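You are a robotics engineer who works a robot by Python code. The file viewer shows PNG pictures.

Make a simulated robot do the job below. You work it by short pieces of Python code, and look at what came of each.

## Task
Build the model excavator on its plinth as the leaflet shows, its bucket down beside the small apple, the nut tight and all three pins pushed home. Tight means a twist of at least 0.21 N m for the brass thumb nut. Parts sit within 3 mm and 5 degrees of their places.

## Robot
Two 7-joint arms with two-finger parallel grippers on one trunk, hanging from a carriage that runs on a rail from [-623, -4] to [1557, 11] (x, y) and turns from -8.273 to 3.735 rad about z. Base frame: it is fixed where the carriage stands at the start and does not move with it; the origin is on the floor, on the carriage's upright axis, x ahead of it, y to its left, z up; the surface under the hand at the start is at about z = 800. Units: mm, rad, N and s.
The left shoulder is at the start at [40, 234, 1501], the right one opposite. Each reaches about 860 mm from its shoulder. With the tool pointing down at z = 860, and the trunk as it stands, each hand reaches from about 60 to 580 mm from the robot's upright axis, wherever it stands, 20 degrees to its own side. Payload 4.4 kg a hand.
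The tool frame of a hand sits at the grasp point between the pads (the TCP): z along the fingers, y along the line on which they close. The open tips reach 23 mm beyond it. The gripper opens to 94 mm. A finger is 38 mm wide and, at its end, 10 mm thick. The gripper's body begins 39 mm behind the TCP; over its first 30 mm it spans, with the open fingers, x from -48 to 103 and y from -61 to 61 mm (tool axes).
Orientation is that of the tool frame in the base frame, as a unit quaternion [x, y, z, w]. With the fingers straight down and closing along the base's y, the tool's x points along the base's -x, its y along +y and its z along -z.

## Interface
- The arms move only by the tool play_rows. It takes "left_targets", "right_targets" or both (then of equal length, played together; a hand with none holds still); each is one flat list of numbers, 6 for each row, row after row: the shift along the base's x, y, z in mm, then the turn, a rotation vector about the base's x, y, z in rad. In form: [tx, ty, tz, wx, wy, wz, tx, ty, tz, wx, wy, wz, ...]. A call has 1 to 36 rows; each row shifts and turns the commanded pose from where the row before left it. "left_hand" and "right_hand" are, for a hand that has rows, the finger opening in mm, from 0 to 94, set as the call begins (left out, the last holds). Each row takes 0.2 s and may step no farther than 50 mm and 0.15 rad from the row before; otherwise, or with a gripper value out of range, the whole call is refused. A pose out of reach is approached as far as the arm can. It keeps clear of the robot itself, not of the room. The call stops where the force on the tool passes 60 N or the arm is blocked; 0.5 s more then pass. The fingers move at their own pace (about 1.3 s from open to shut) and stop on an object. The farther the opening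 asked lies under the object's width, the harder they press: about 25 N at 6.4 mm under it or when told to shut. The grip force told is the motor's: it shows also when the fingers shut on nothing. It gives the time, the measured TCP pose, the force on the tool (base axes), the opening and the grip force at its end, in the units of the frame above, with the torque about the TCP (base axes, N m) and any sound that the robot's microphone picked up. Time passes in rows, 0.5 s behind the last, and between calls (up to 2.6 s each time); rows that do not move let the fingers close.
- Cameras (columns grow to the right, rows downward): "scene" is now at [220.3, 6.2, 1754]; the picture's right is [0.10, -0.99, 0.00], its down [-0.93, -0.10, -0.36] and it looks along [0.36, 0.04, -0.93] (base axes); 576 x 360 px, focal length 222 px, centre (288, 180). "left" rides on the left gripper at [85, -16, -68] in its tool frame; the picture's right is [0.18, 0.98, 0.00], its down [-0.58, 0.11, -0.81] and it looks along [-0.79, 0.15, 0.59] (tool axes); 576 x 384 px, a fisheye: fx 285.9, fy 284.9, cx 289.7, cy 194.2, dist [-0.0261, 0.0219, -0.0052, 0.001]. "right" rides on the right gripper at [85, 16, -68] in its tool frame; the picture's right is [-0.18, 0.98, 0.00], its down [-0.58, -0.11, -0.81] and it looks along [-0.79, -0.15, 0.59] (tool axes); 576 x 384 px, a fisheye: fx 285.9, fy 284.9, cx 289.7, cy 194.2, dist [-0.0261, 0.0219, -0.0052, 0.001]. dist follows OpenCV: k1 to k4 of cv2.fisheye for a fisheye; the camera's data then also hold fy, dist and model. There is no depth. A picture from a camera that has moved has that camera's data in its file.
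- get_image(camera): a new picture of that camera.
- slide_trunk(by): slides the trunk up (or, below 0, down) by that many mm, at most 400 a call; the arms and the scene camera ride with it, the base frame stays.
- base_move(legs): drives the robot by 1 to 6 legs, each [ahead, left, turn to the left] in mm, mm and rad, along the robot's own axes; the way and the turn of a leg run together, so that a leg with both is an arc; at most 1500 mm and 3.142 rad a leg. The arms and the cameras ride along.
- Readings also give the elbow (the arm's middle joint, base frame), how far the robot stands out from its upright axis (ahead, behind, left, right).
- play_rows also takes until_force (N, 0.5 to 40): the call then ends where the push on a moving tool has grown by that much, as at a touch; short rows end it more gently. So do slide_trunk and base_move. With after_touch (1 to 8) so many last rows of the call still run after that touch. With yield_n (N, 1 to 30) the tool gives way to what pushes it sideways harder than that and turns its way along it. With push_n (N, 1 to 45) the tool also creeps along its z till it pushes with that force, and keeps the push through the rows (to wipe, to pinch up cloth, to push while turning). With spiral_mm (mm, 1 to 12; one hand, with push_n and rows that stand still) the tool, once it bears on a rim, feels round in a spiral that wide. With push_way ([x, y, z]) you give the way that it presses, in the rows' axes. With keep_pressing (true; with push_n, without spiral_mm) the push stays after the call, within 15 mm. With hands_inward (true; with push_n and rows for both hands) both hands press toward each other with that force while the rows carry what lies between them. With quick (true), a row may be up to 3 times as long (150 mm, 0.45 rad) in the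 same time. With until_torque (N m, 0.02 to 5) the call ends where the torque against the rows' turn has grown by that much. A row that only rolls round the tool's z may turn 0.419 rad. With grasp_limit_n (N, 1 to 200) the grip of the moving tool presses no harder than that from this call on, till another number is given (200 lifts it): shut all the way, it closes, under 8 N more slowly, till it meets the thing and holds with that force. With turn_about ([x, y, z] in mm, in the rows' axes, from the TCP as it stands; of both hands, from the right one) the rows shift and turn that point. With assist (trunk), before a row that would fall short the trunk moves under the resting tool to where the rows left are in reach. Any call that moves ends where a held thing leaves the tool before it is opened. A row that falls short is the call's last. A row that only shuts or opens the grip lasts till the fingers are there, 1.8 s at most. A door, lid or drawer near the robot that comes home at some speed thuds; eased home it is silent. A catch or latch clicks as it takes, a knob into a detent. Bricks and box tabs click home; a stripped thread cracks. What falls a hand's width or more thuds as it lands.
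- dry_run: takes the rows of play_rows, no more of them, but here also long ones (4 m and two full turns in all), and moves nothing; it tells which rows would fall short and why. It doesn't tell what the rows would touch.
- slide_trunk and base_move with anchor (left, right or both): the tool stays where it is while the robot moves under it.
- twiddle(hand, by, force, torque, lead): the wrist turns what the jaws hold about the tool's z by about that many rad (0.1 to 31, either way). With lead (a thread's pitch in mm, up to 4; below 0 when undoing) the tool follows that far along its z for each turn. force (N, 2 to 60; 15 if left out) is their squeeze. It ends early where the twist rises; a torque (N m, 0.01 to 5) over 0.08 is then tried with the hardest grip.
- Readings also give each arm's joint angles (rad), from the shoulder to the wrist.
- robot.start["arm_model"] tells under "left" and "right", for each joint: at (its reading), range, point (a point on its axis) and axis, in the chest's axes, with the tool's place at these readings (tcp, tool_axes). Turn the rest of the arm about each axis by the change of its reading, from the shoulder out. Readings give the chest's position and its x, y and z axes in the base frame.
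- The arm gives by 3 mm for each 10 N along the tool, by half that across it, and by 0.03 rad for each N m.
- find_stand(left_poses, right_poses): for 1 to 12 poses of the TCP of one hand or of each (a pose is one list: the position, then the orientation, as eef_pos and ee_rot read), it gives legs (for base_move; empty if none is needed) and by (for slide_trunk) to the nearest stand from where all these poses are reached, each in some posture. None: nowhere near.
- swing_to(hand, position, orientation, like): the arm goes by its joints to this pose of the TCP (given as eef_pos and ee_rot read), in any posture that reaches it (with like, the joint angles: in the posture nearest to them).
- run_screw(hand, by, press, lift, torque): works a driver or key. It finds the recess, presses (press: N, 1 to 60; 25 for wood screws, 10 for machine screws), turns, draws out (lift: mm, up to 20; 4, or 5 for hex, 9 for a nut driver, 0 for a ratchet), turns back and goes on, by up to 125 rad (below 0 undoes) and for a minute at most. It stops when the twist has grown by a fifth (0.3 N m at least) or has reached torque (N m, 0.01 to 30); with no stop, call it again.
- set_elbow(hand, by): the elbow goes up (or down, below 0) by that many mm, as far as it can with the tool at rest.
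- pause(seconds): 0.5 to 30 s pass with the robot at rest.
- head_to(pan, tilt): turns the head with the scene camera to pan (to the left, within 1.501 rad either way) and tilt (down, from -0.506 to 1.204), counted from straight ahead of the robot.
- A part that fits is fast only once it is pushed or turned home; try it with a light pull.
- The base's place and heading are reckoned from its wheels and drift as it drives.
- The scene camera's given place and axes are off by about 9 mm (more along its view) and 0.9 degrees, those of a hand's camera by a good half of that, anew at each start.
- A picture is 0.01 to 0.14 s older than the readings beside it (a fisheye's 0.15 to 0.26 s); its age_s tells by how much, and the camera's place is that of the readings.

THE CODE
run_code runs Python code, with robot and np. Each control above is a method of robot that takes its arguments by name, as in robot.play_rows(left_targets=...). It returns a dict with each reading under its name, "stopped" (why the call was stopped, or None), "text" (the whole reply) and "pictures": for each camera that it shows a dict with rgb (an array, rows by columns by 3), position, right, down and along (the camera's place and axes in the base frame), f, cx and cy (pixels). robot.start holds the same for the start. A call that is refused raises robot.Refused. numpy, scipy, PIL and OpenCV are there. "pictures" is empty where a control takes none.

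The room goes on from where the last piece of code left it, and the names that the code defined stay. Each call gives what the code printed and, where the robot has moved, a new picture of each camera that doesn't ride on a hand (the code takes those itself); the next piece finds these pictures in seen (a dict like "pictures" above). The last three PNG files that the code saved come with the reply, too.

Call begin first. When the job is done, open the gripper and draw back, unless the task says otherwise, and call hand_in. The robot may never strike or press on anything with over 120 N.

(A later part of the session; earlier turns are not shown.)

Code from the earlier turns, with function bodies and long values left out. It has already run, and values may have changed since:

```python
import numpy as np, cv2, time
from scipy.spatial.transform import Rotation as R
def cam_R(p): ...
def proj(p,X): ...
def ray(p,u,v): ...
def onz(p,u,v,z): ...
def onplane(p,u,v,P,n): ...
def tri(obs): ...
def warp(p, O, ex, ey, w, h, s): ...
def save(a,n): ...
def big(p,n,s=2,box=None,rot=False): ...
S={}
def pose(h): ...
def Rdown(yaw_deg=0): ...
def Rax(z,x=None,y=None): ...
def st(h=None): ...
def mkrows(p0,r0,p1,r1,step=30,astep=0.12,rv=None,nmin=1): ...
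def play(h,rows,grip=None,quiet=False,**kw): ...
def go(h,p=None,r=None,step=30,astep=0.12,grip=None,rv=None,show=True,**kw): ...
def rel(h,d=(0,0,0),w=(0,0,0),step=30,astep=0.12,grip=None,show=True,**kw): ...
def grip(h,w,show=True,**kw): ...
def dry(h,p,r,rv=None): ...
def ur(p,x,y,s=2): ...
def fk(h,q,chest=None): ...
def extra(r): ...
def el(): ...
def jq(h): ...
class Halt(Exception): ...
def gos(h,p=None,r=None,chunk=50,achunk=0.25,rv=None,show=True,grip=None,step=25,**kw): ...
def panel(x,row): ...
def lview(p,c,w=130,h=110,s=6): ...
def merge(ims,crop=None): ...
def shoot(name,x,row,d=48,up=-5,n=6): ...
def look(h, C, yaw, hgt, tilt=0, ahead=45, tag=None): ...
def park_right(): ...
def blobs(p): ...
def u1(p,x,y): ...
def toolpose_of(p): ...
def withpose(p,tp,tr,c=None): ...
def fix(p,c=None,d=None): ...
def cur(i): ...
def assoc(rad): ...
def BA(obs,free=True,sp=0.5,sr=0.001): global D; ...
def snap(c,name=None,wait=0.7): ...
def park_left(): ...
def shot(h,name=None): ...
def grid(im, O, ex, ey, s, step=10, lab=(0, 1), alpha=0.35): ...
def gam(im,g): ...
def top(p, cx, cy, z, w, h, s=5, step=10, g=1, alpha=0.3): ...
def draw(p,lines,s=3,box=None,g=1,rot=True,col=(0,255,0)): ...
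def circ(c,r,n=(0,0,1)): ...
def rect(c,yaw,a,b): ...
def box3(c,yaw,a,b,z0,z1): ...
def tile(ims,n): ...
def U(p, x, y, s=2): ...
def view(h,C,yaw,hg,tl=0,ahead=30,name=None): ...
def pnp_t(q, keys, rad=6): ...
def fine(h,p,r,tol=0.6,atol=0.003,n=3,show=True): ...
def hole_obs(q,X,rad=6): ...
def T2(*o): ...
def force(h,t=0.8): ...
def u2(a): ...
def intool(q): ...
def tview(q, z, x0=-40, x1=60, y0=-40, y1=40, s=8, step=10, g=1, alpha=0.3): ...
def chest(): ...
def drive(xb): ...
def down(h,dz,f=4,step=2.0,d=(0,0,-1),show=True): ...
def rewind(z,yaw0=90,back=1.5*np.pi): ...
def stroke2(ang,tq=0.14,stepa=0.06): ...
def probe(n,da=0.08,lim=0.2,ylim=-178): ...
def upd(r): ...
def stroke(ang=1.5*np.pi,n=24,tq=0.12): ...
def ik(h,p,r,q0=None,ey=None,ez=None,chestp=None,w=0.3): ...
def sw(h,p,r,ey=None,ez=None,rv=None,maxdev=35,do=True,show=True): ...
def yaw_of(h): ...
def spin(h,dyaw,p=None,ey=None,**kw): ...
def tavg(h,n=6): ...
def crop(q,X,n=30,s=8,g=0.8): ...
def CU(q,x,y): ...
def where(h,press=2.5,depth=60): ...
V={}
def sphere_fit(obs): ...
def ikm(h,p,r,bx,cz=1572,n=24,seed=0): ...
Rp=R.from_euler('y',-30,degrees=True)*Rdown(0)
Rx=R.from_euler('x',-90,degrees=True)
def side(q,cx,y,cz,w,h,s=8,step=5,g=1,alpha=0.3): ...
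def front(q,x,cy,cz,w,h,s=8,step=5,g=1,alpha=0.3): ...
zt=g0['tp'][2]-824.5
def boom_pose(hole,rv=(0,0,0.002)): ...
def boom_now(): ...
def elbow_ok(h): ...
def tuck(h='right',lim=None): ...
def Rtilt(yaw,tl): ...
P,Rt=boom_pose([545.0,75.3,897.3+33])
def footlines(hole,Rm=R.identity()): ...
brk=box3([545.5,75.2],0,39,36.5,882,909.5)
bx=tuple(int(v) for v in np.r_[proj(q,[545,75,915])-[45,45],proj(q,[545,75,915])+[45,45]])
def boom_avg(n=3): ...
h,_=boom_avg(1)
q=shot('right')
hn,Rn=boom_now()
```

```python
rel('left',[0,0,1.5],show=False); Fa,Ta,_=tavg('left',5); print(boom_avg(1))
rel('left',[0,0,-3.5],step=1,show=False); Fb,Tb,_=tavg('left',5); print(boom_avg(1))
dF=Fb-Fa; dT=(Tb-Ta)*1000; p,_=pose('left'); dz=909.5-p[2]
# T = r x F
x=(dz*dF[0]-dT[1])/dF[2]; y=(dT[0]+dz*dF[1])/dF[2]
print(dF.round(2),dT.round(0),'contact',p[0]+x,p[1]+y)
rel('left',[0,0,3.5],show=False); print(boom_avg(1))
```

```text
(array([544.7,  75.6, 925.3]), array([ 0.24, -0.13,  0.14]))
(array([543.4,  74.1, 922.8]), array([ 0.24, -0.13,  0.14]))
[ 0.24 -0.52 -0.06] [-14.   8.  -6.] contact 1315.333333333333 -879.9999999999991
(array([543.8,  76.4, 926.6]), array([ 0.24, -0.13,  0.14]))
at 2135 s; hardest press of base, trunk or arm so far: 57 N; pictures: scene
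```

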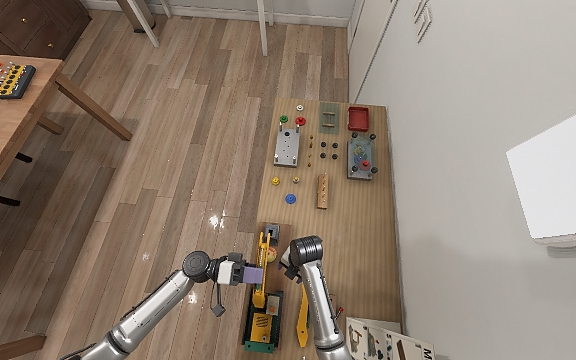

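```python
rel('left',[0.9,0,-1],show=False)
s=down('left',14,f=3,step=1); print(boom_avg(1))
if not s:
    s=down('left',18,f=3,step=1); print(boom_avg(1))
q=shot('right'); hn,Rn=boom_now()
save(tile([draw(q,[],8,bx,0.8),draw(q,footlines(hn,Rn)+brk,8,bx,0.8)],2),'b')
```

```text
down free [629.0, 85.5, 1037.0] F [ 0.6 -0.1 -0.1] T [-0.02 -0.05 -0.04] w 41.7  
(array([544.4,  72.6, 911.8]), array([ 0.24, -0.13,  0.14]))
  down STOP [630.2, 88.7, 1021.8] F [1.5 0.  1.5] T [-0.05 -0.04  0.05] w 41.7  
(array([545.8,  75.3, 896.5]), array([ 0.07, -0.21,  0.21]))
at 2146 s; hardest press of base, trunk or arm so far: 57 N; pictures: scene, b.png
```

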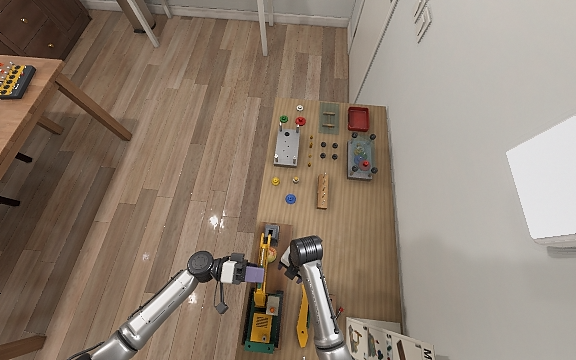

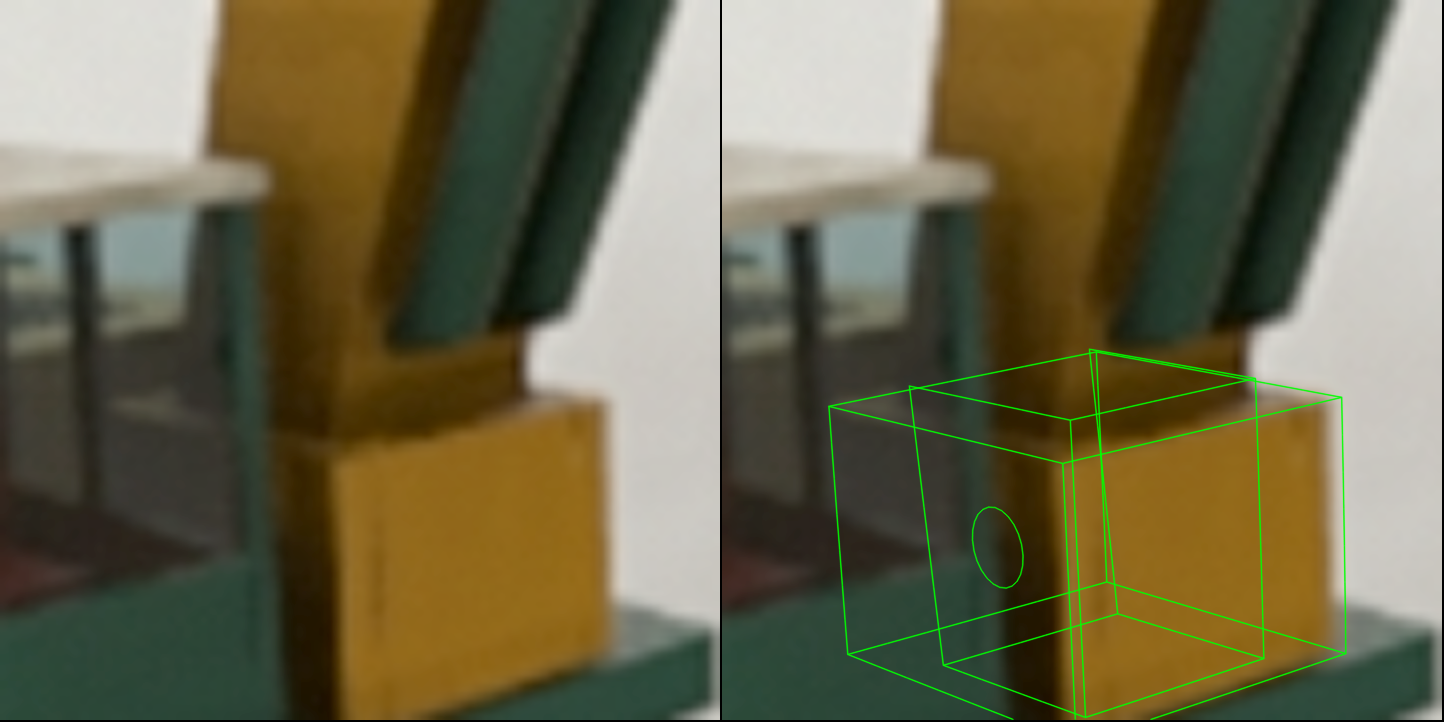

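```python
s=down('left',4,f=4,step=1); print(boom_avg(1))
qL0=shot('left')
grip('left',50); print(force('left'))
qL1=shot('left'); q=shot('right')
save(tile([tview(qL0,zt,-70,50,-30,30,s=9,step=10,g=0.7),tview(qL1,zt,-70,50,-30,30,s=9,step=10,g=0.7)],1),'a')
big(q,'b',2,rot=True)
```

```text
down STOP [630.2, 88.7, 1021.8] F [2.2 0.1 1.5] T [-0.03 -0.04  0.03] w 41.7  
(array([545.7,  74.9, 896.6]), array([ 0.05, -0.13,  0.45]))
L p [ 629.7   87.3 1020.9] x [-0.984 -0.004 -0.176] z [ 0.004 -1.     0.002] F [0.4, 0.5, -0.6] T [-0.03, 0.0, -0.01] w 49.5 g 0.0
(array([-0.2, -0.5,  0.5]), array([ 0.02,  0.  , -0.02]))
at 2152 s; hardest press of base, trunk or arm so far: 57 N; pictures: scene, a.png, b.png
```

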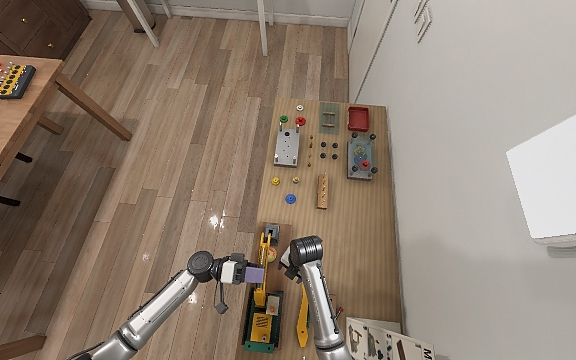

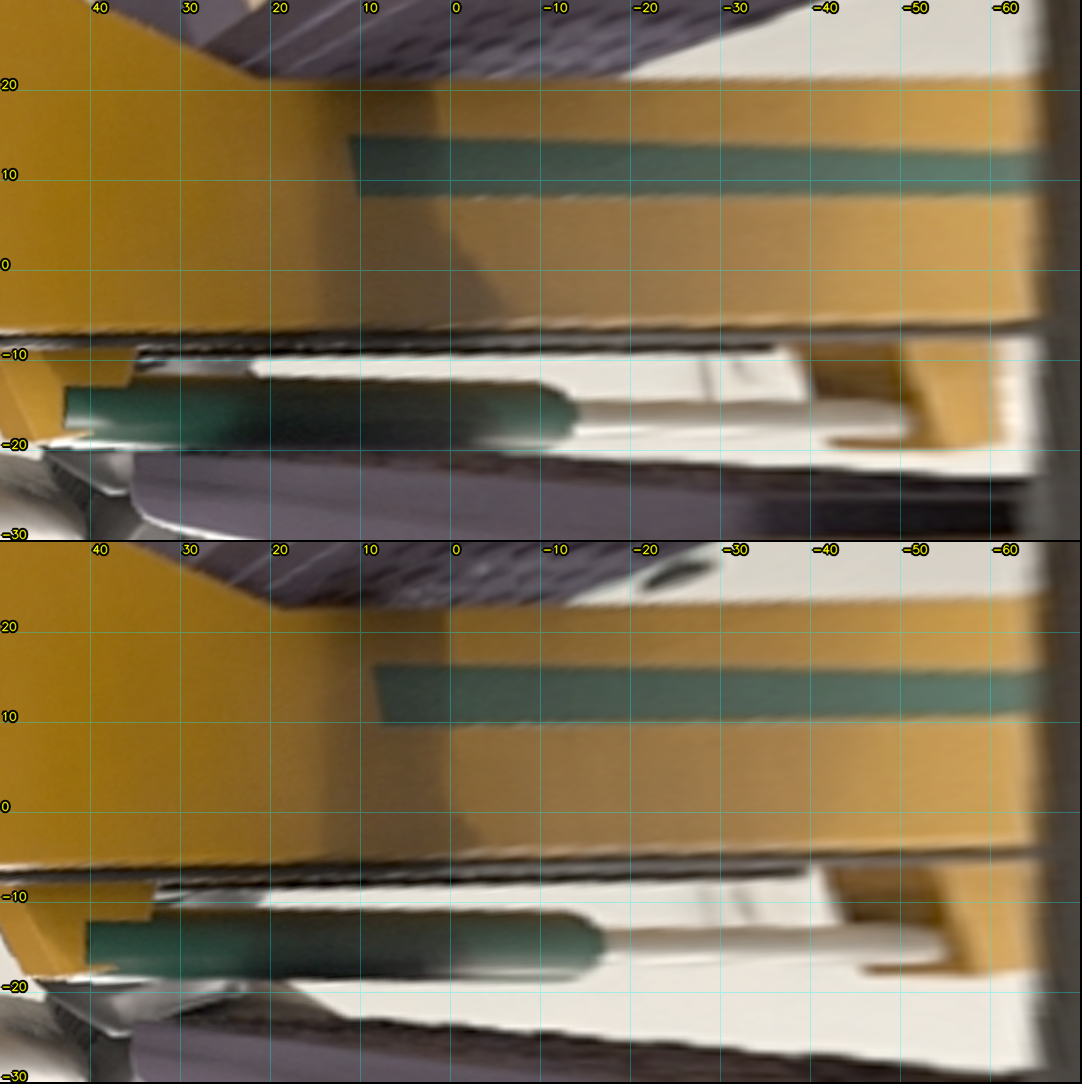

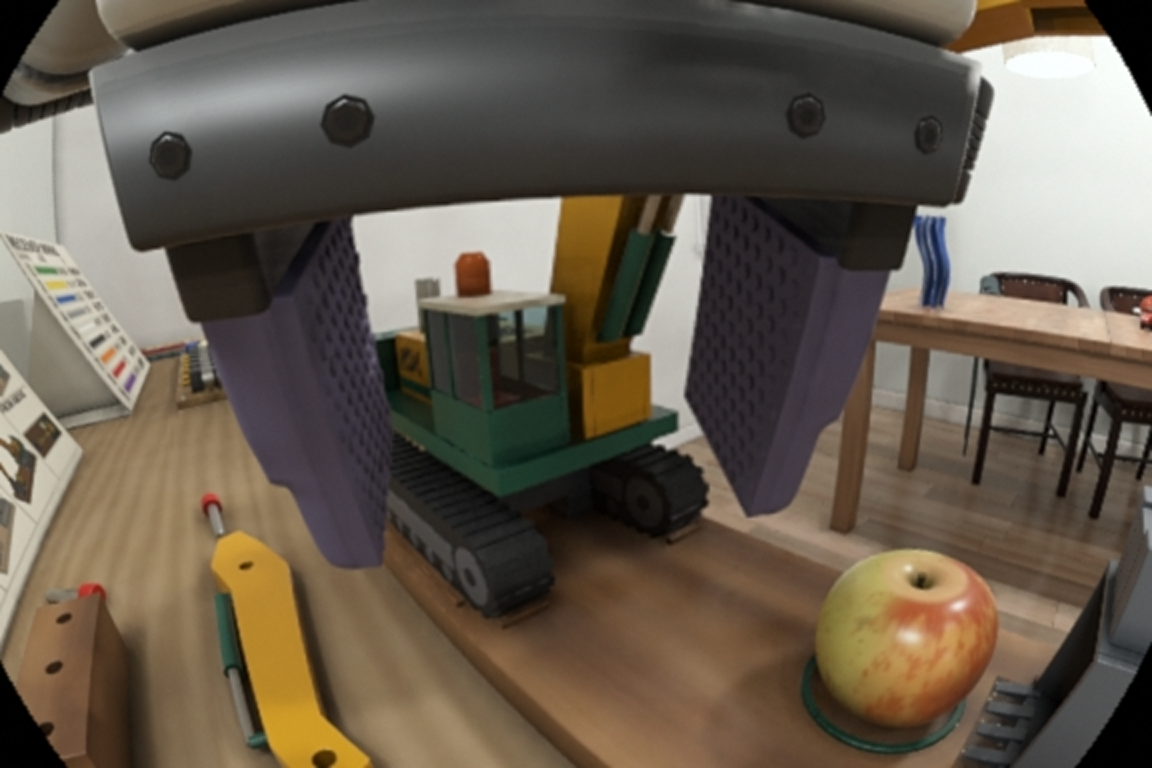

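```python
grip('left',64)
rel('left',[0,30,0],step=5,until_force=3); rel('left',[0,50,0],step=15,show=False,grip=94)
gos('right',[700,-110,960],Rtilt(150,-20),step=15,show=False)
gos('left',[740,160,1025],Rx*Rdown(0),show=False); V['f1']=shot('left')
gos('left',[700,150,1060],Rx*Rdown(0),show=False); V['f2']=shot('left')
gos('left',[770,170,915],Rx*Rdown(0),show=False); V['f3']=shot('left'); el(); jq('left')
big(V['f1'],'a',2,rot=True)
save(tile([side(V['f1'],730,87.5,1025,50,50,s=12),side(V['f2'],730,87.5,1025,50,50,s=12),side(V['f3'],767,94,892,50,50,s=12,g=0.6),side(V['f1'],767,94,892,50,50,s=12,g=0.6)],2),'b')
```

```text
L p [ 629.8   87.4 1020.9] x [-0.984 -0.004 -0.176] z [ 0.004 -1.     0.002] F [0.0, -0.5, 0.1] T [0.03, -0.02, -0.02] w 63.8 g 0.0
L p [ 630.5  117.4 1023.1] x [-0.984 -0.004 -0.176] z [ 0.004 -1.     0.002] F [-0.3, 0.0, -0.1] T [0.0, -0.01, -0.02] w 63.8 g 0.0
   elbows L [518.0, 366.2, 1122.7] R [430.4, -209.9, 1099.1] chest [421.5, 2.7, 1474.2] base [414.5, 3.5, 0.002]
   q left [0.089, 0.382, -0.463, 1.002, 2.145, -1.415, -0.618]
at 2168 s; hardest press of base, trunk or arm so far: 57 N; pictures: scene, a.png, b.png
```

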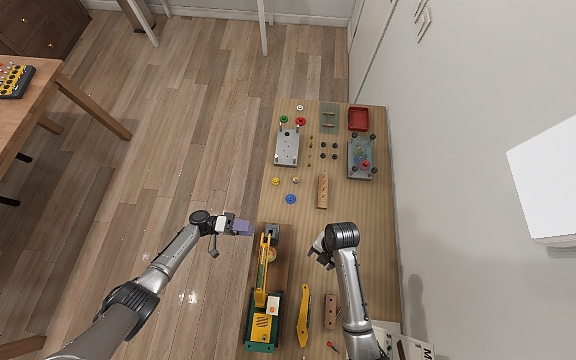

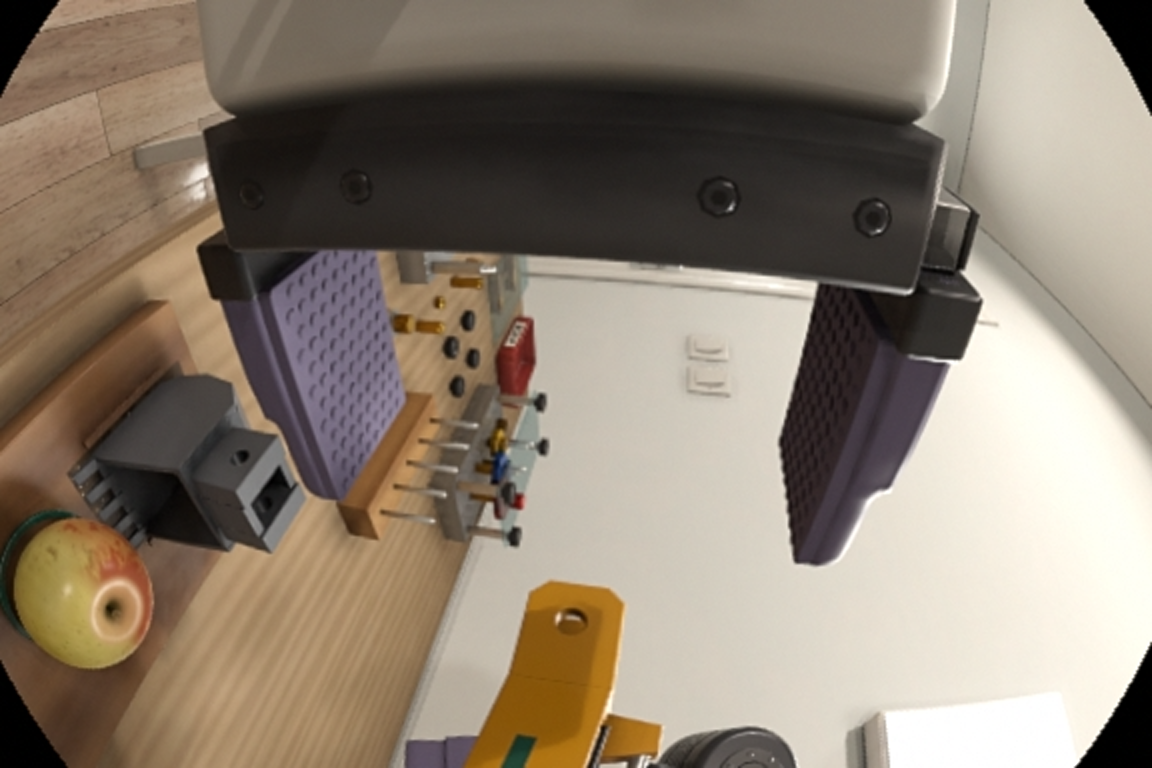

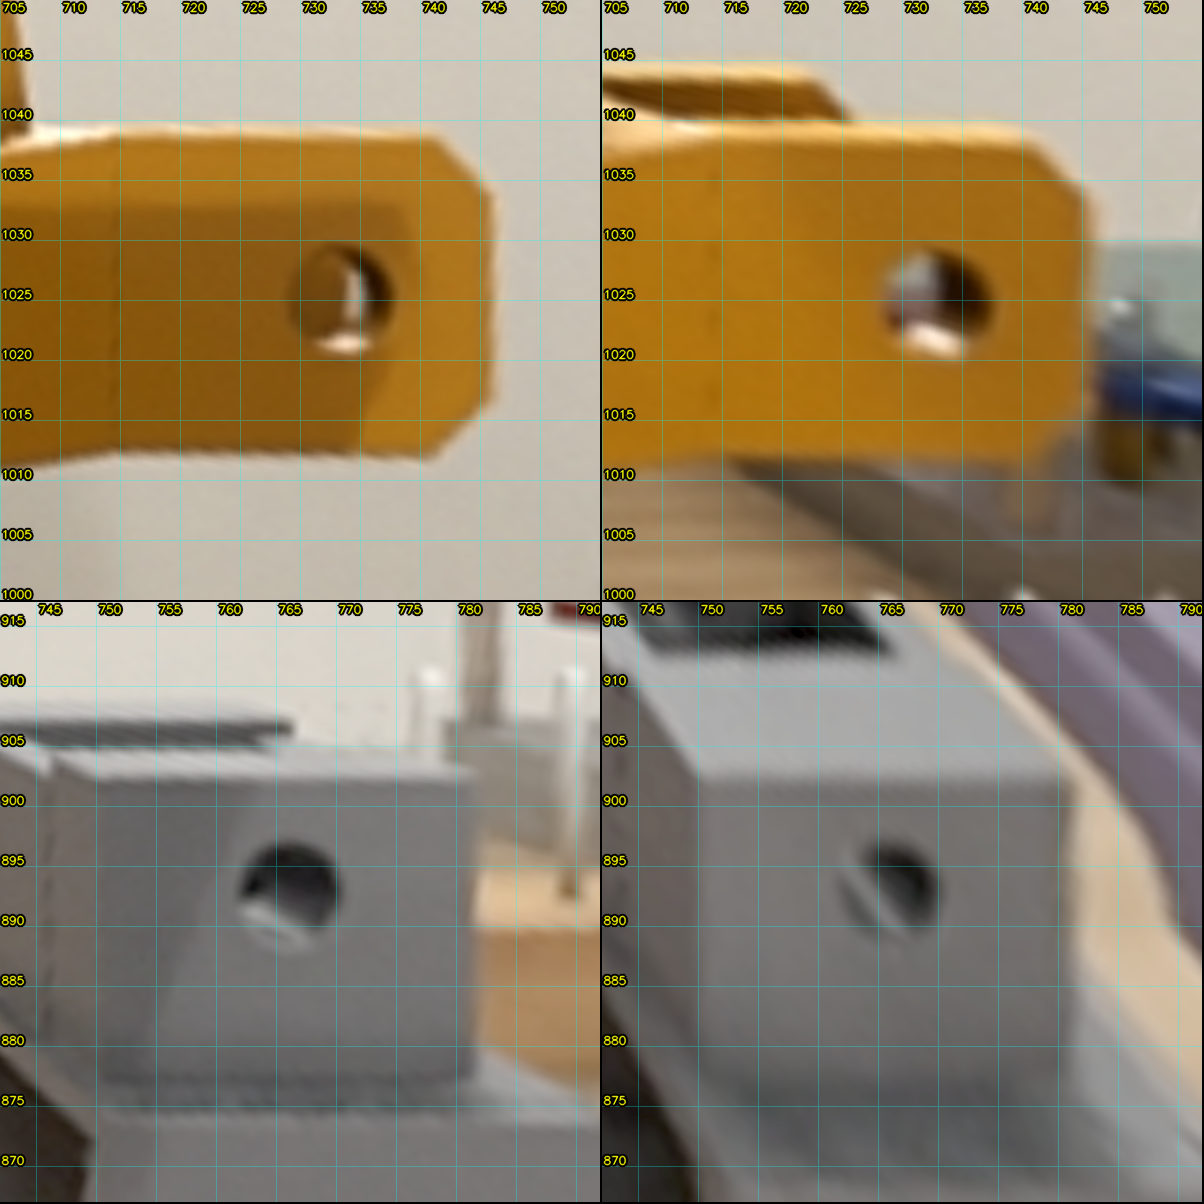

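```python
RU=Rx*Rdown(90)
gos('left',[770,200,930],Rx*Rdown(0),show=False)
gos('left',[770,200,920],RU,achunk=0.4); jq('left')
gos('left',[768,150,885],RU,show=False); q=shot('left'); V['f4']=q
big(q,'a',2,rot=True)
save(tile([side(q,768,94,885,90,50,s=9,g=0.7),top(q,768,108,823,90,50,s=9,step=5,g=0.7)],1),'b')
```

```text
L p [769.6 200.4 919.2] x [ 0.002 -0.     1.   ] z [-0.002 -1.     0.   ] F [-0.4, 0.0, -0.2] T [0.0, 0.04, -0.03] w 93.5 g 0.0
   elbows L [537.4, 407.6, 1145.8] R [433.9, -208.2, 1097.7] chest [419.3, 2.5, 1473.4] base [414.4, 3.5, 0.002]
   q left [0.155, 0.518, -0.7, 0.991, 2.398, -1.37, 0.869]
at 2176 s; hardest press of base, trunk or arm so far: 57 N; pictures: scene, a.png, b.png
```

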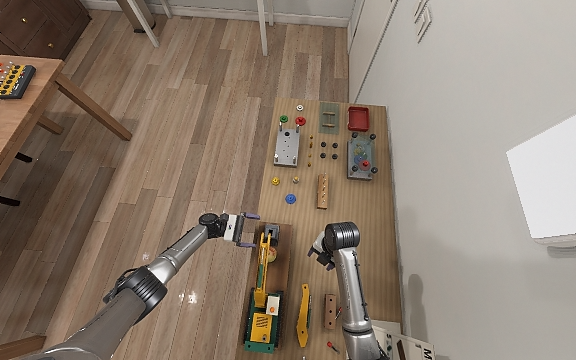

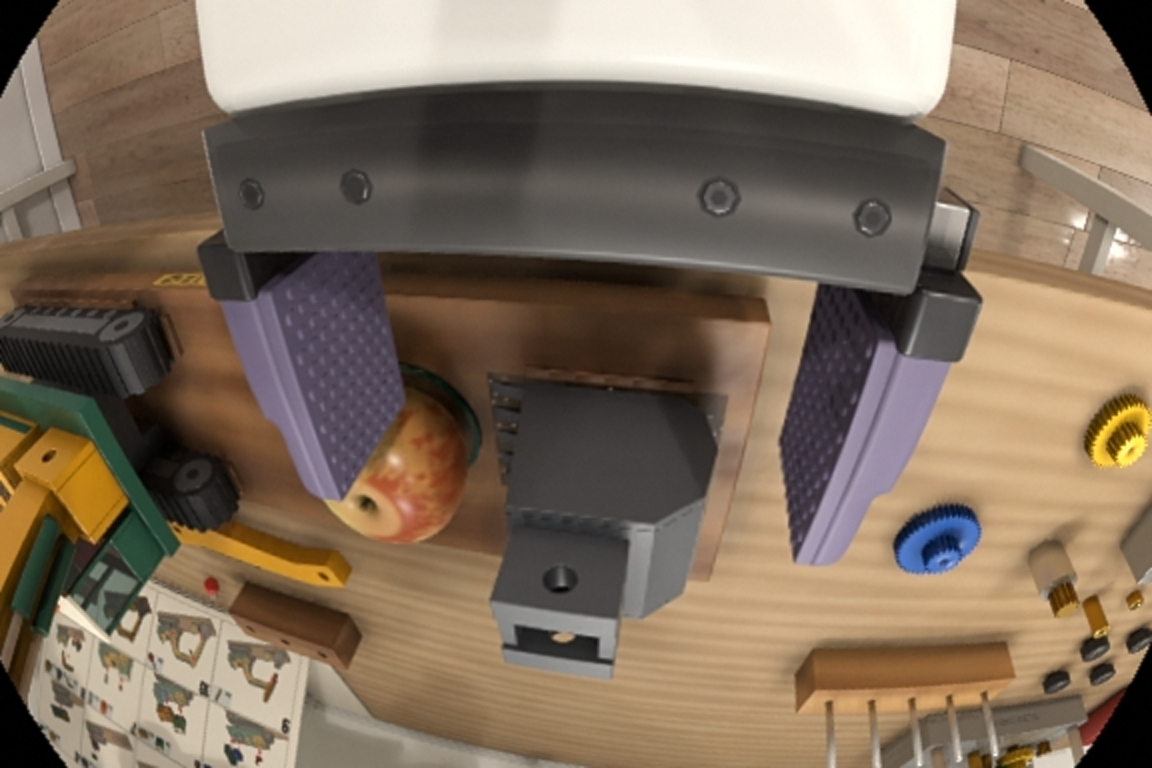

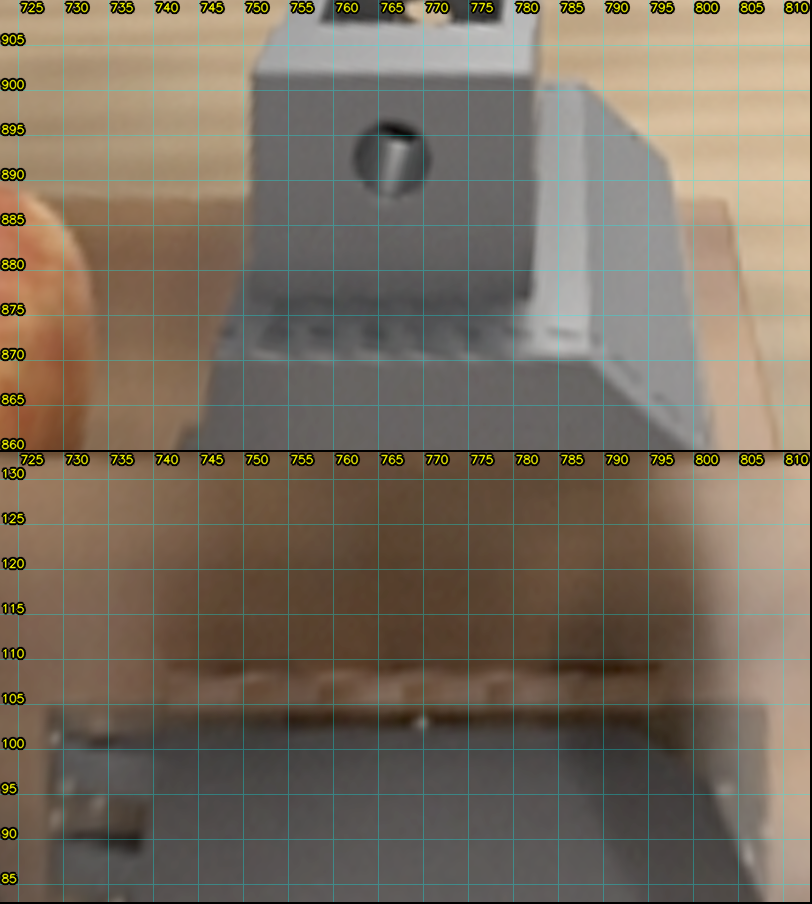

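```python
go('left',[766.5,135,900.5],RU,grip=46,show=False,step=8)
q=fine('left',[766.5,125,900.5],RU,n=2)
down('left',45,f=3,step=3,d=(0,-1,0))
grip('left',0,grasp_limit_n=15); print(force('left'))
k0=shot('left'); print(k0['tp'])
rel('left',[0,0,2.5],show=False); print(force('left'))
rel('left',[2.6,0,0],show=False)
down('left',4.5,f=3,step=1)
k1=shot('left'); print(k1['tp'])
save(tile([top(k,768,108,823,90,40,s=10,step=5,g=0.6) for k in (k0,k1)],1),'b'); big(k1,'a',2,rot=True)
```

```text
fine 2 off [ 0.1 -0.4 -0.3] [ 5.5 -0.4 -5.7] F [-0.1, -0.3, 0.0]
  down free [767.6, 80.0, 901.4] F [ 0.3  0.2 -0.1] T [-0.03 -0.03 -0.01] w 46.2  
L p [767.5  80.1 901.4] x [ 0.002 -0.006  1.   ] z [-0.004 -1.    -0.006] F [-0.6, -0.1, 0.1] T [0.0, 0.02, 0.01] w 31.8 g 15.1
(array([-0.3,  0.3,  0.1]), array([ 0.03, -0.02,  0.01]))
[767.232  79.919 901.579]
(array([-0.4, -0.3, -0.2]), array([ 0.02,  0.03, -0.03]))
  down STOP [769.1, 80.3, 900.8] F [ 0.1 -0.3 -0.3] T [ 0.   -0.02 -0.01] w 31.8  
[768.966  80.192 901.145]
at 2192 s; hardest press of base, trunk or arm so far: 57 N; pictures: scene, b.png, a.png
```

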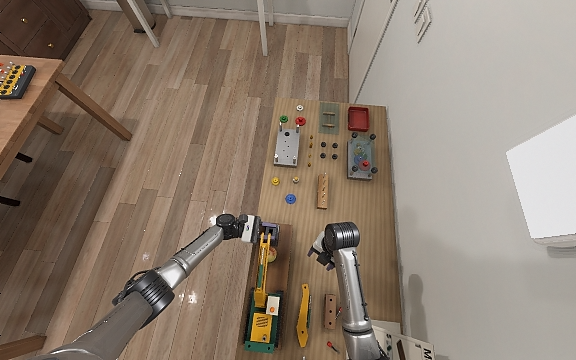

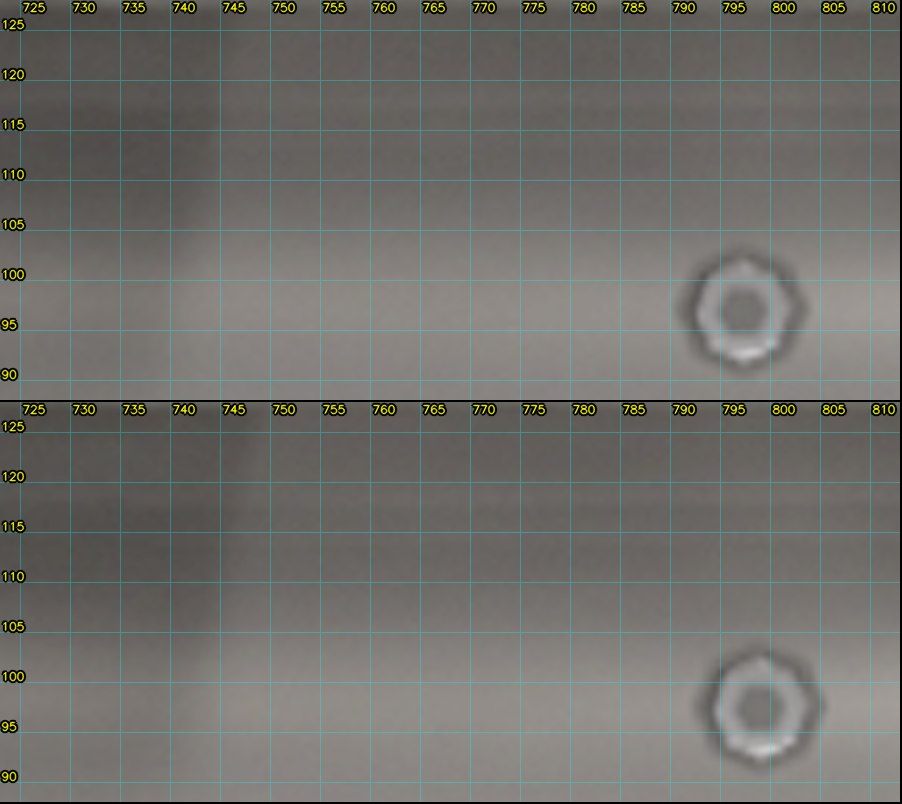

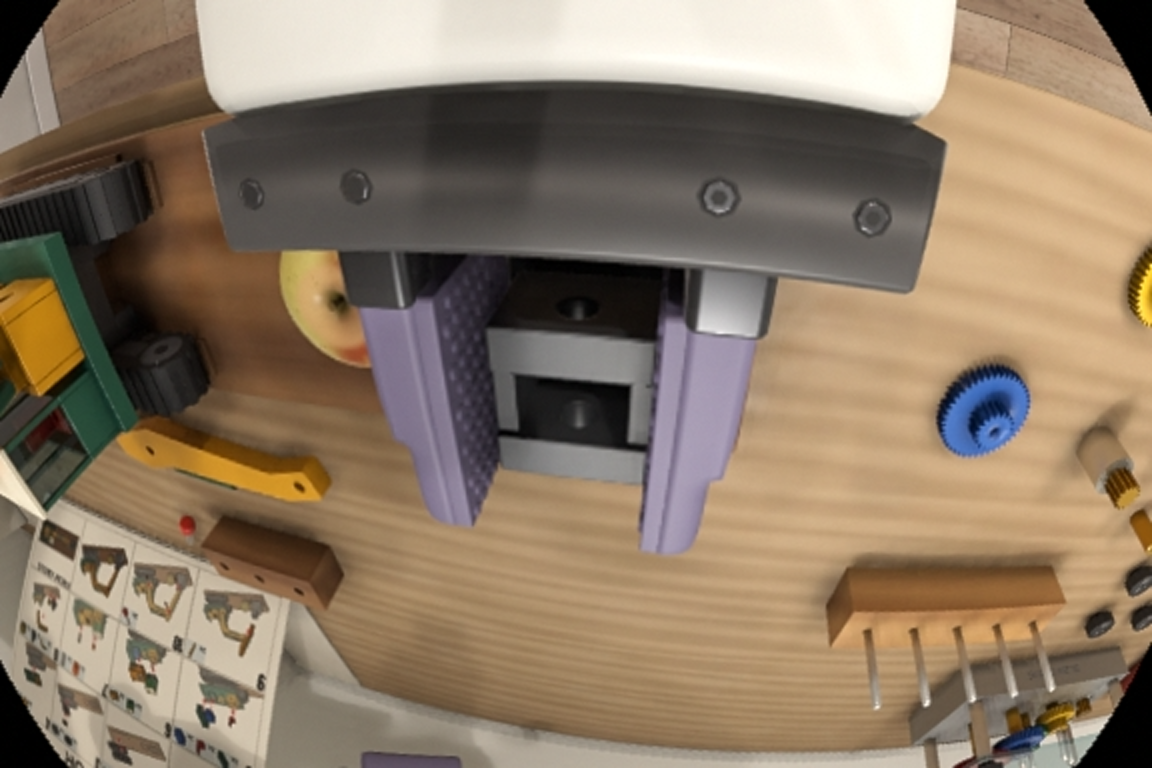

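```python
grip('left',48,grasp_limit_n=200)
rel('left',[0,70,0],step=8,show=False,until_force=4)
gos('left',[768,150,885],RU,show=False,grip=94); q=shot('left'); V['f5']=q
a=tile([side(q,768,94,890,90,36,s=9,g=0.7),top(q,768,104,823,90,30,s=9,step=5,g=0.7),top(q,768,76,902,90,46,s=9,step=5,g=0.7)],1)
gos('left',[745,150,960],RU,show=False); V['f6']=shot('left')
gos('left',[730,135,1040],RU,show=False); V['f7']=shot('left'); el(); jq('left')
save(a,'a'); big(V['f7'],'b',2,rot=True)
save(tile([top(V['f7'],728,76,1038.6,60,50,s=12,step=5,g=0.8),side(V['f7'],728,87.5,1025,60,50,s=12),top(V['f6'],768,76,902,60,50,s=12,step=5,g=0.7)],2),'c')
```

```text
L p [768.9  78.8 901. ] x [ 0.002 -0.006  1.   ] z [-0.004 -1.    -0.006] F [0.2, -0.7, 0.3] T [-0.02, 0.01, 0.0] w 47.8 g 0.1
   elbows L [477.6, 458.2, 1169.4] R [429.4, -212.0, 1096.2] chest [418.8, 2.6, 1472.8] base [414.5, 3.5, 0.002]
   q left [-0.019, 0.686, -0.674, 1.686, 2.33, -0.984, 1.169]
at 2202 s; hardest press of base, trunk or arm so far: 57 N; pictures: scene, a.png, b.png, c.png
```

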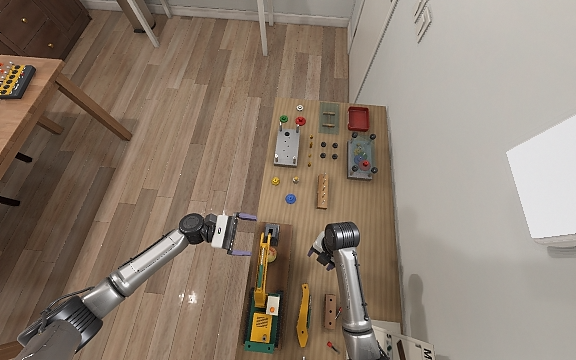

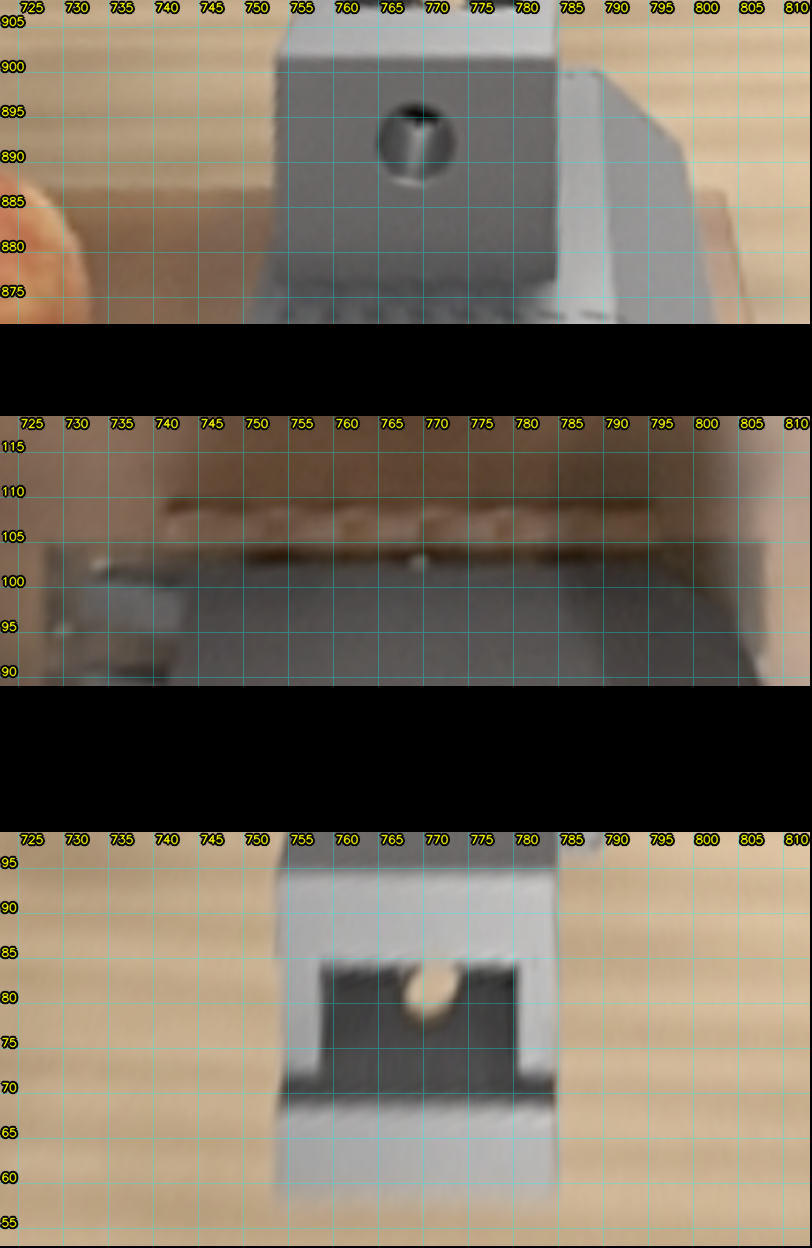

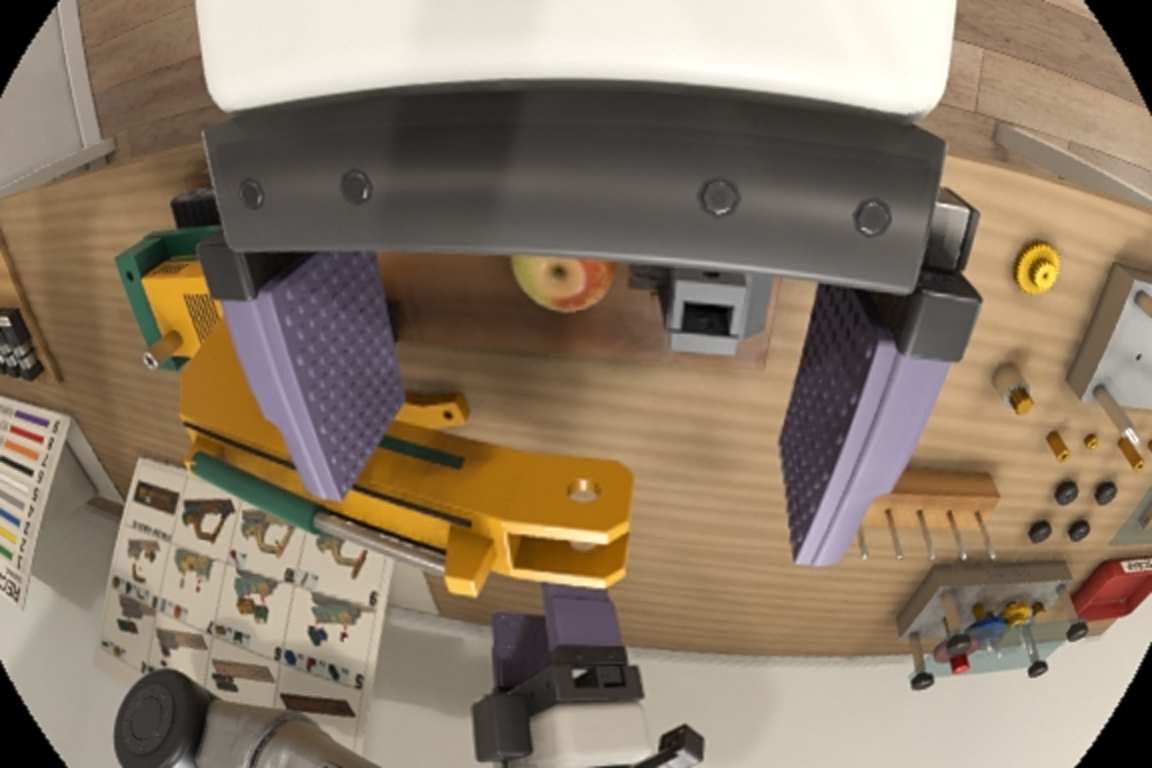

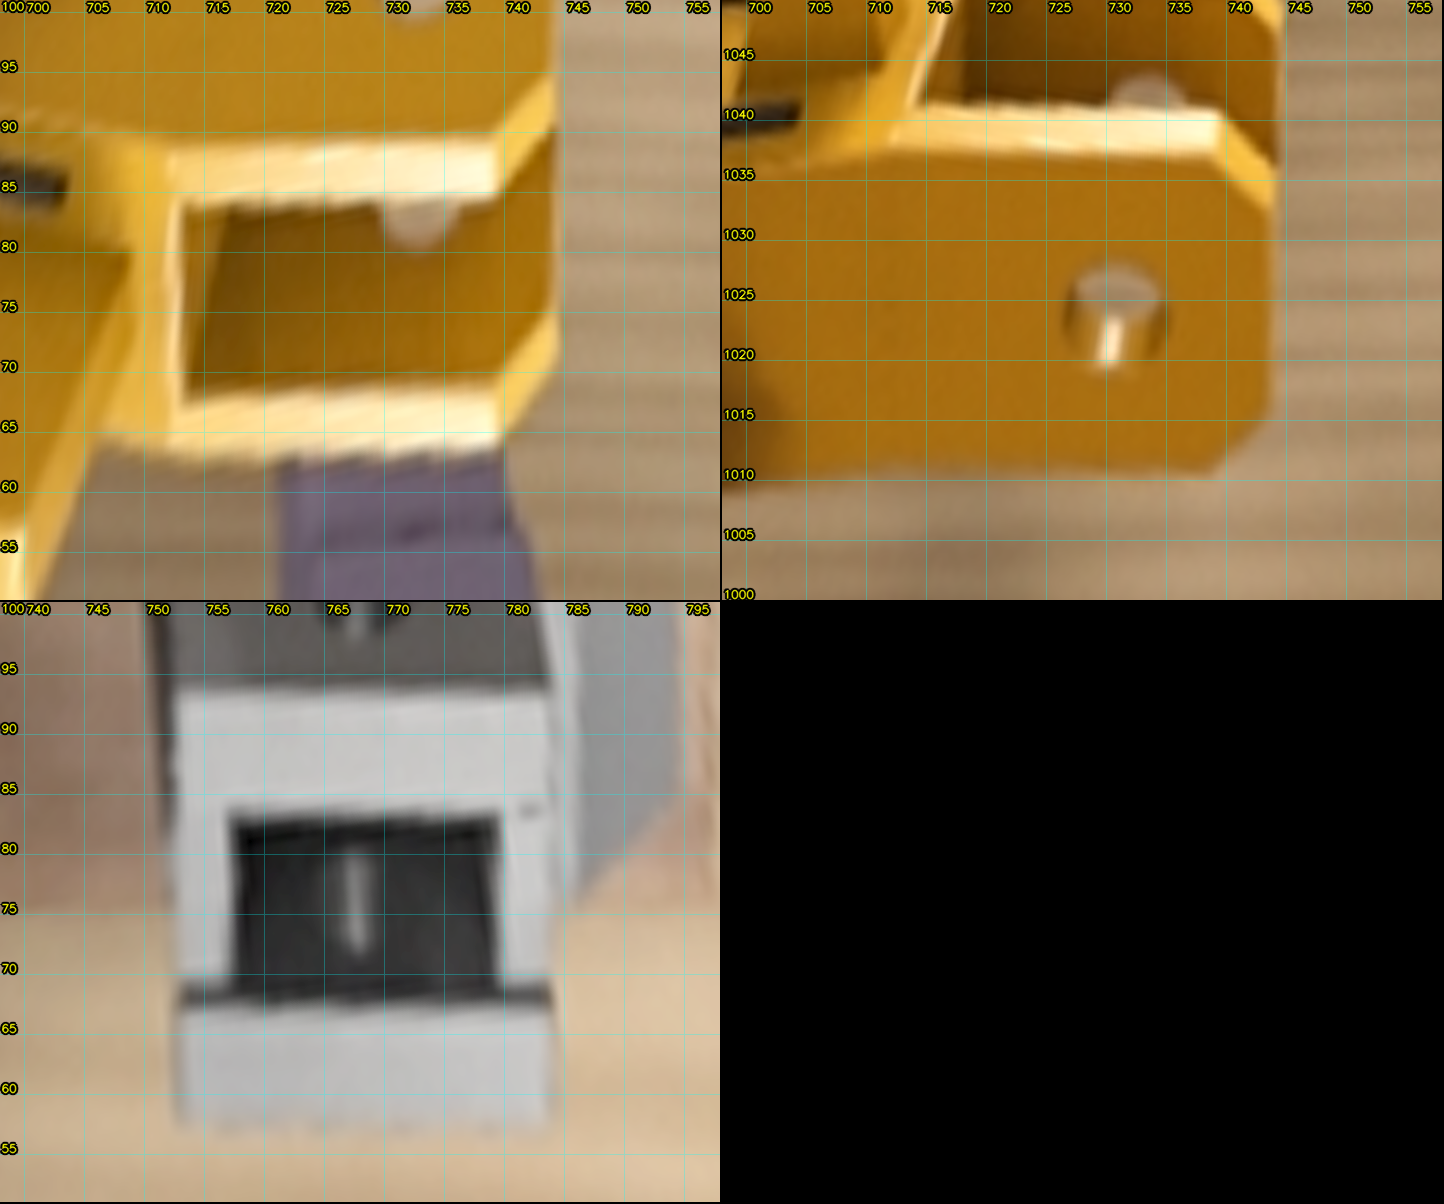

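```python
gos('left',[730,260,1060],RU,show=False)
gos('left',[720,270,1060],Rx*Rdown(0),achunk=0.4,show=False)
gos('left',[700,280,1060],Rdown(0),achunk=0.3); jq('left')
gos('right',[730,-170,1010],Rdown(150),show=False,grip=40)
spin('right',-75,ey=-230,maxdev=45,show=False); spin('right',-75,ey=-230,maxdev=45,show=False)
c=chest(); gos('right',[c[0]+390,-255,1100],Rp); jq('right')
drive(250); st()
```

```text
L p [ 699.3  277.8 1059.6] x [-1.    -0.     0.002] z [-0.002  0.002 -1.   ] F [0.3, -0.1, 0.2] T [-0.02, -0.02, 0.0] w 93.7 g 0.0
   elbows L [484.9, 522.4, 1234.3] R [428.9, -212.6, 1100.2] chest [420.1, 4.2, 1474.0] base [414.4, 3.5, 0.002]
   q left [-0.005, 0.922, -0.63, 2.285, 0.695, -1.611, 0.916]
R p [ 810.2 -256.3 1098.7] x [-0.866 -0.002 -0.5  ] z [ 0.5   -0.001 -0.866] F [-0.3, 1.2, 0.0] T [0.03, 0.01, 0.0] w 39.6 g 0.0
   elbows L [484.7, 523.5, 1234.1] R [437.8, -214.7, 1099.8] chest [418.9, 3.8, 1474.3] base [414.5, 3.5, 0.002]
   q right [-0.145, -0.056, 0.113, 2.257, 0.03, -1.585, -0.131]
   elbows L [313.3, 521.8, 1232.1] R [266.2, -213.4, 1100.3] chest [248.6, 1.2, 1474.1] base [249.7, -0.9, -0.002]
L p [ 529.9  276.  1058.8] x [-1.     0.002  0.002] z [-0.002  0.    -1.   ] F [-0.1, 0.5, -0.6] T [-0.01, -0.01, -0.02] w 93.7 g 0.0
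R p [ 638.2 -257.  1099.1] x [-0.866 -0.002 -0.5  ] z [ 0.5   -0.001 -0.866] F [-0.5, -0.5, 1.1] T [-0.01, -0.05, 0.01] w 39.6 g 0.1
at 2230 s; hardest press of base, trunk or arm so far: 57 N; pictures: scene
```

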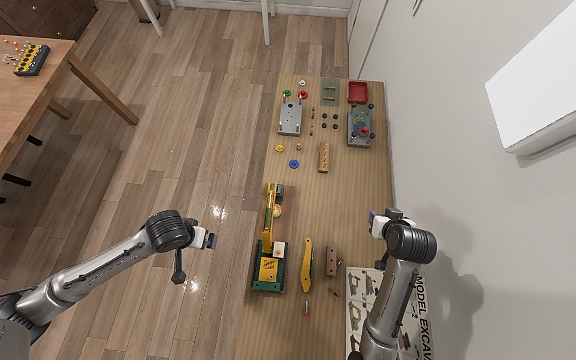

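```python
def seg_pts(a,b,n=12): return np.linspace(a,b,n)
OBS=[]
for y in (63,88):
    for a,b in (((532,910),(557,996)),((557,996),(580,1020)),((580,1020),(590,1032)),((590,1032),(705,1052)),((705,1052),(746,1038)),((746,1038),(746,1012)),((746,1012),(615,995)),((615,995),(562,910))):
        OBS.append(seg_pts([a[0],y,a[1]],[b[0],y,b[1]]))
OBS+= [np.array([[528.6,33.5,955],[450.5,48,941]]),np.array([[x,y,937] for x in (514,540,564) for y in (16,52)]),np.array([[x,y,913] for x in (409,434,470,509) for y in (16,33,62,91,105)]),np.array([[x,y,902] for x in (753,785) for y in (57,94)]),np.array([[692,75,872]])]
OBS=np.vstack(OBS)
def segd(P,a,b):
    t=np.clip((P-a)@(b-a)/((b-a)@(b-a)+1e-9),0,1); return np.linalg.norm(P-(a+t[:,None]*(b-a)),axis=1).min()
def clear(h,q=None,chestp=None):
    q=np.array(S[h+'_joint angles']) if q is None else q
    pts,ax,t,M=fk(h,q,chestp); back=t-M[:,2]*100
    d=[segd(OBS,pts[3],pts[3])-65,segd(OBS,pts[3],pts[4])-55,segd(OBS,pts[4],pts[5])-48,segd(OBS,pts[5],pts[5])-58,segd(OBS,pts[6],back)-45]
    Lc=(OBS-t)@M; yc=-16 if h=='left' else 14
    def bd(lo,hi): return np.linalg.norm(np.maximum(0,np.maximum(np.array(lo)-Lc,Lc-np.array(hi))),axis=1).min()
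    d+= [bd([-26,-61,-93],[26,61,-39]),bd([-48,-16,-82],[-26,16,-45]),bd([26,yc-20,-140],[115,yc+20,-60])]
    return np.round(d).astype(int)
_gos=gos
def gosc(h,p=None,r=None,chunk=30,achunk=0.2,marg=20,show=True,**kw):
    p0,r0=pose(h); p=p0 if p is None else np.array(p,float); r=r0 if r is None else r
    w=(r*r0.inv()).as_rotvec(); n=int(max(1,np.ceil(np.linalg.norm(p-p0)/chunk),np.ceil(np.linalg.norm(w)/achunk))); mn=clear(h)
    for i in range(1,n+1):
        pi=p0+(p-p0)*i/n; ri=R.from_rotvec(w*i/n)*r0
        qn,_,_,_=ik(h,pi,ri); c=clear(h,qn)
        if c.min()<marg and c.min()<clear(h).min(): print(c); raise Halt('clearance ahead')
        gos(h,pi,ri,show=False,**kw); mn=np.minimum(mn,clear(h))
    if show: st(h); el(); print('   min clear',mn)
gosc('left',[490,150,1080],Rdown(0))
gosc('left',[490,-60,1075],Rdown(0)); jq('left')
gosc('left',[520,-79,960],Rdown(-4.4),grip=58); jq('left')
q=shot('left'); big(q,'a',2,rot=True)
```

```text
L p [ 491.1  150.8 1079.6] x [-1.     0.     0.002] z [-0.002  0.    -1.   ] F [0.4, -0.5, 0.6] T [0.02, -0.03, -0.02] w 93.7 g 0.0
   elbows L [334.7, 428.0, 1153.5] R [266.2, -215.9, 1101.2] chest [248.3, 1.1, 1474.1] base [246.2, 1.5, 0.003]
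   min clear [341 283 192 182 144 110 116 167]
L p [ 488.5  -59.9 1073.6] x [-1.    -0.004  0.002] z [-0.002 -0.    -1.   ] F [0.7, 0.1, 0.3] T [-0.02, 0.0, 0.0] w 93.7 g 0.0
   elbows L [521.0, 260.1, 1174.9] R [265.7, -213.4, 1100.5] chest [248.2, 1.2, 1473.6] base [246.1, 1.5, 0.003]
   min clear [171 120 126 172 131 110 104 164]
   q left [0.654, 0.152, -1.527, 2.014, 0.688, -1.826, 1.728]
L p [520.1 -77.7 960.4] x [-0.998  0.07  -0.006] z [ 0.006  0.006 -1.   ] F [-0.7, 0.3, 0.1] T [0.03, 0.0, 0.01] w 57.4 g 0.2
   elbows L [506.8, 243.3, 1166.1] R [264.7, -213.7, 1101.4] chest [248.4, 1.2, 1474.6] base [246.2, 1.5, 0.003]
   min clear [158  80  72 124 109  68 106 123]
   q left [0.627, 0.108, -1.625, 1.634, 0.614, -1.508, 1.522]
at 2245 s; hardest press of base, trunk or arm so far: 57 N; pictures: scene, a.png
```

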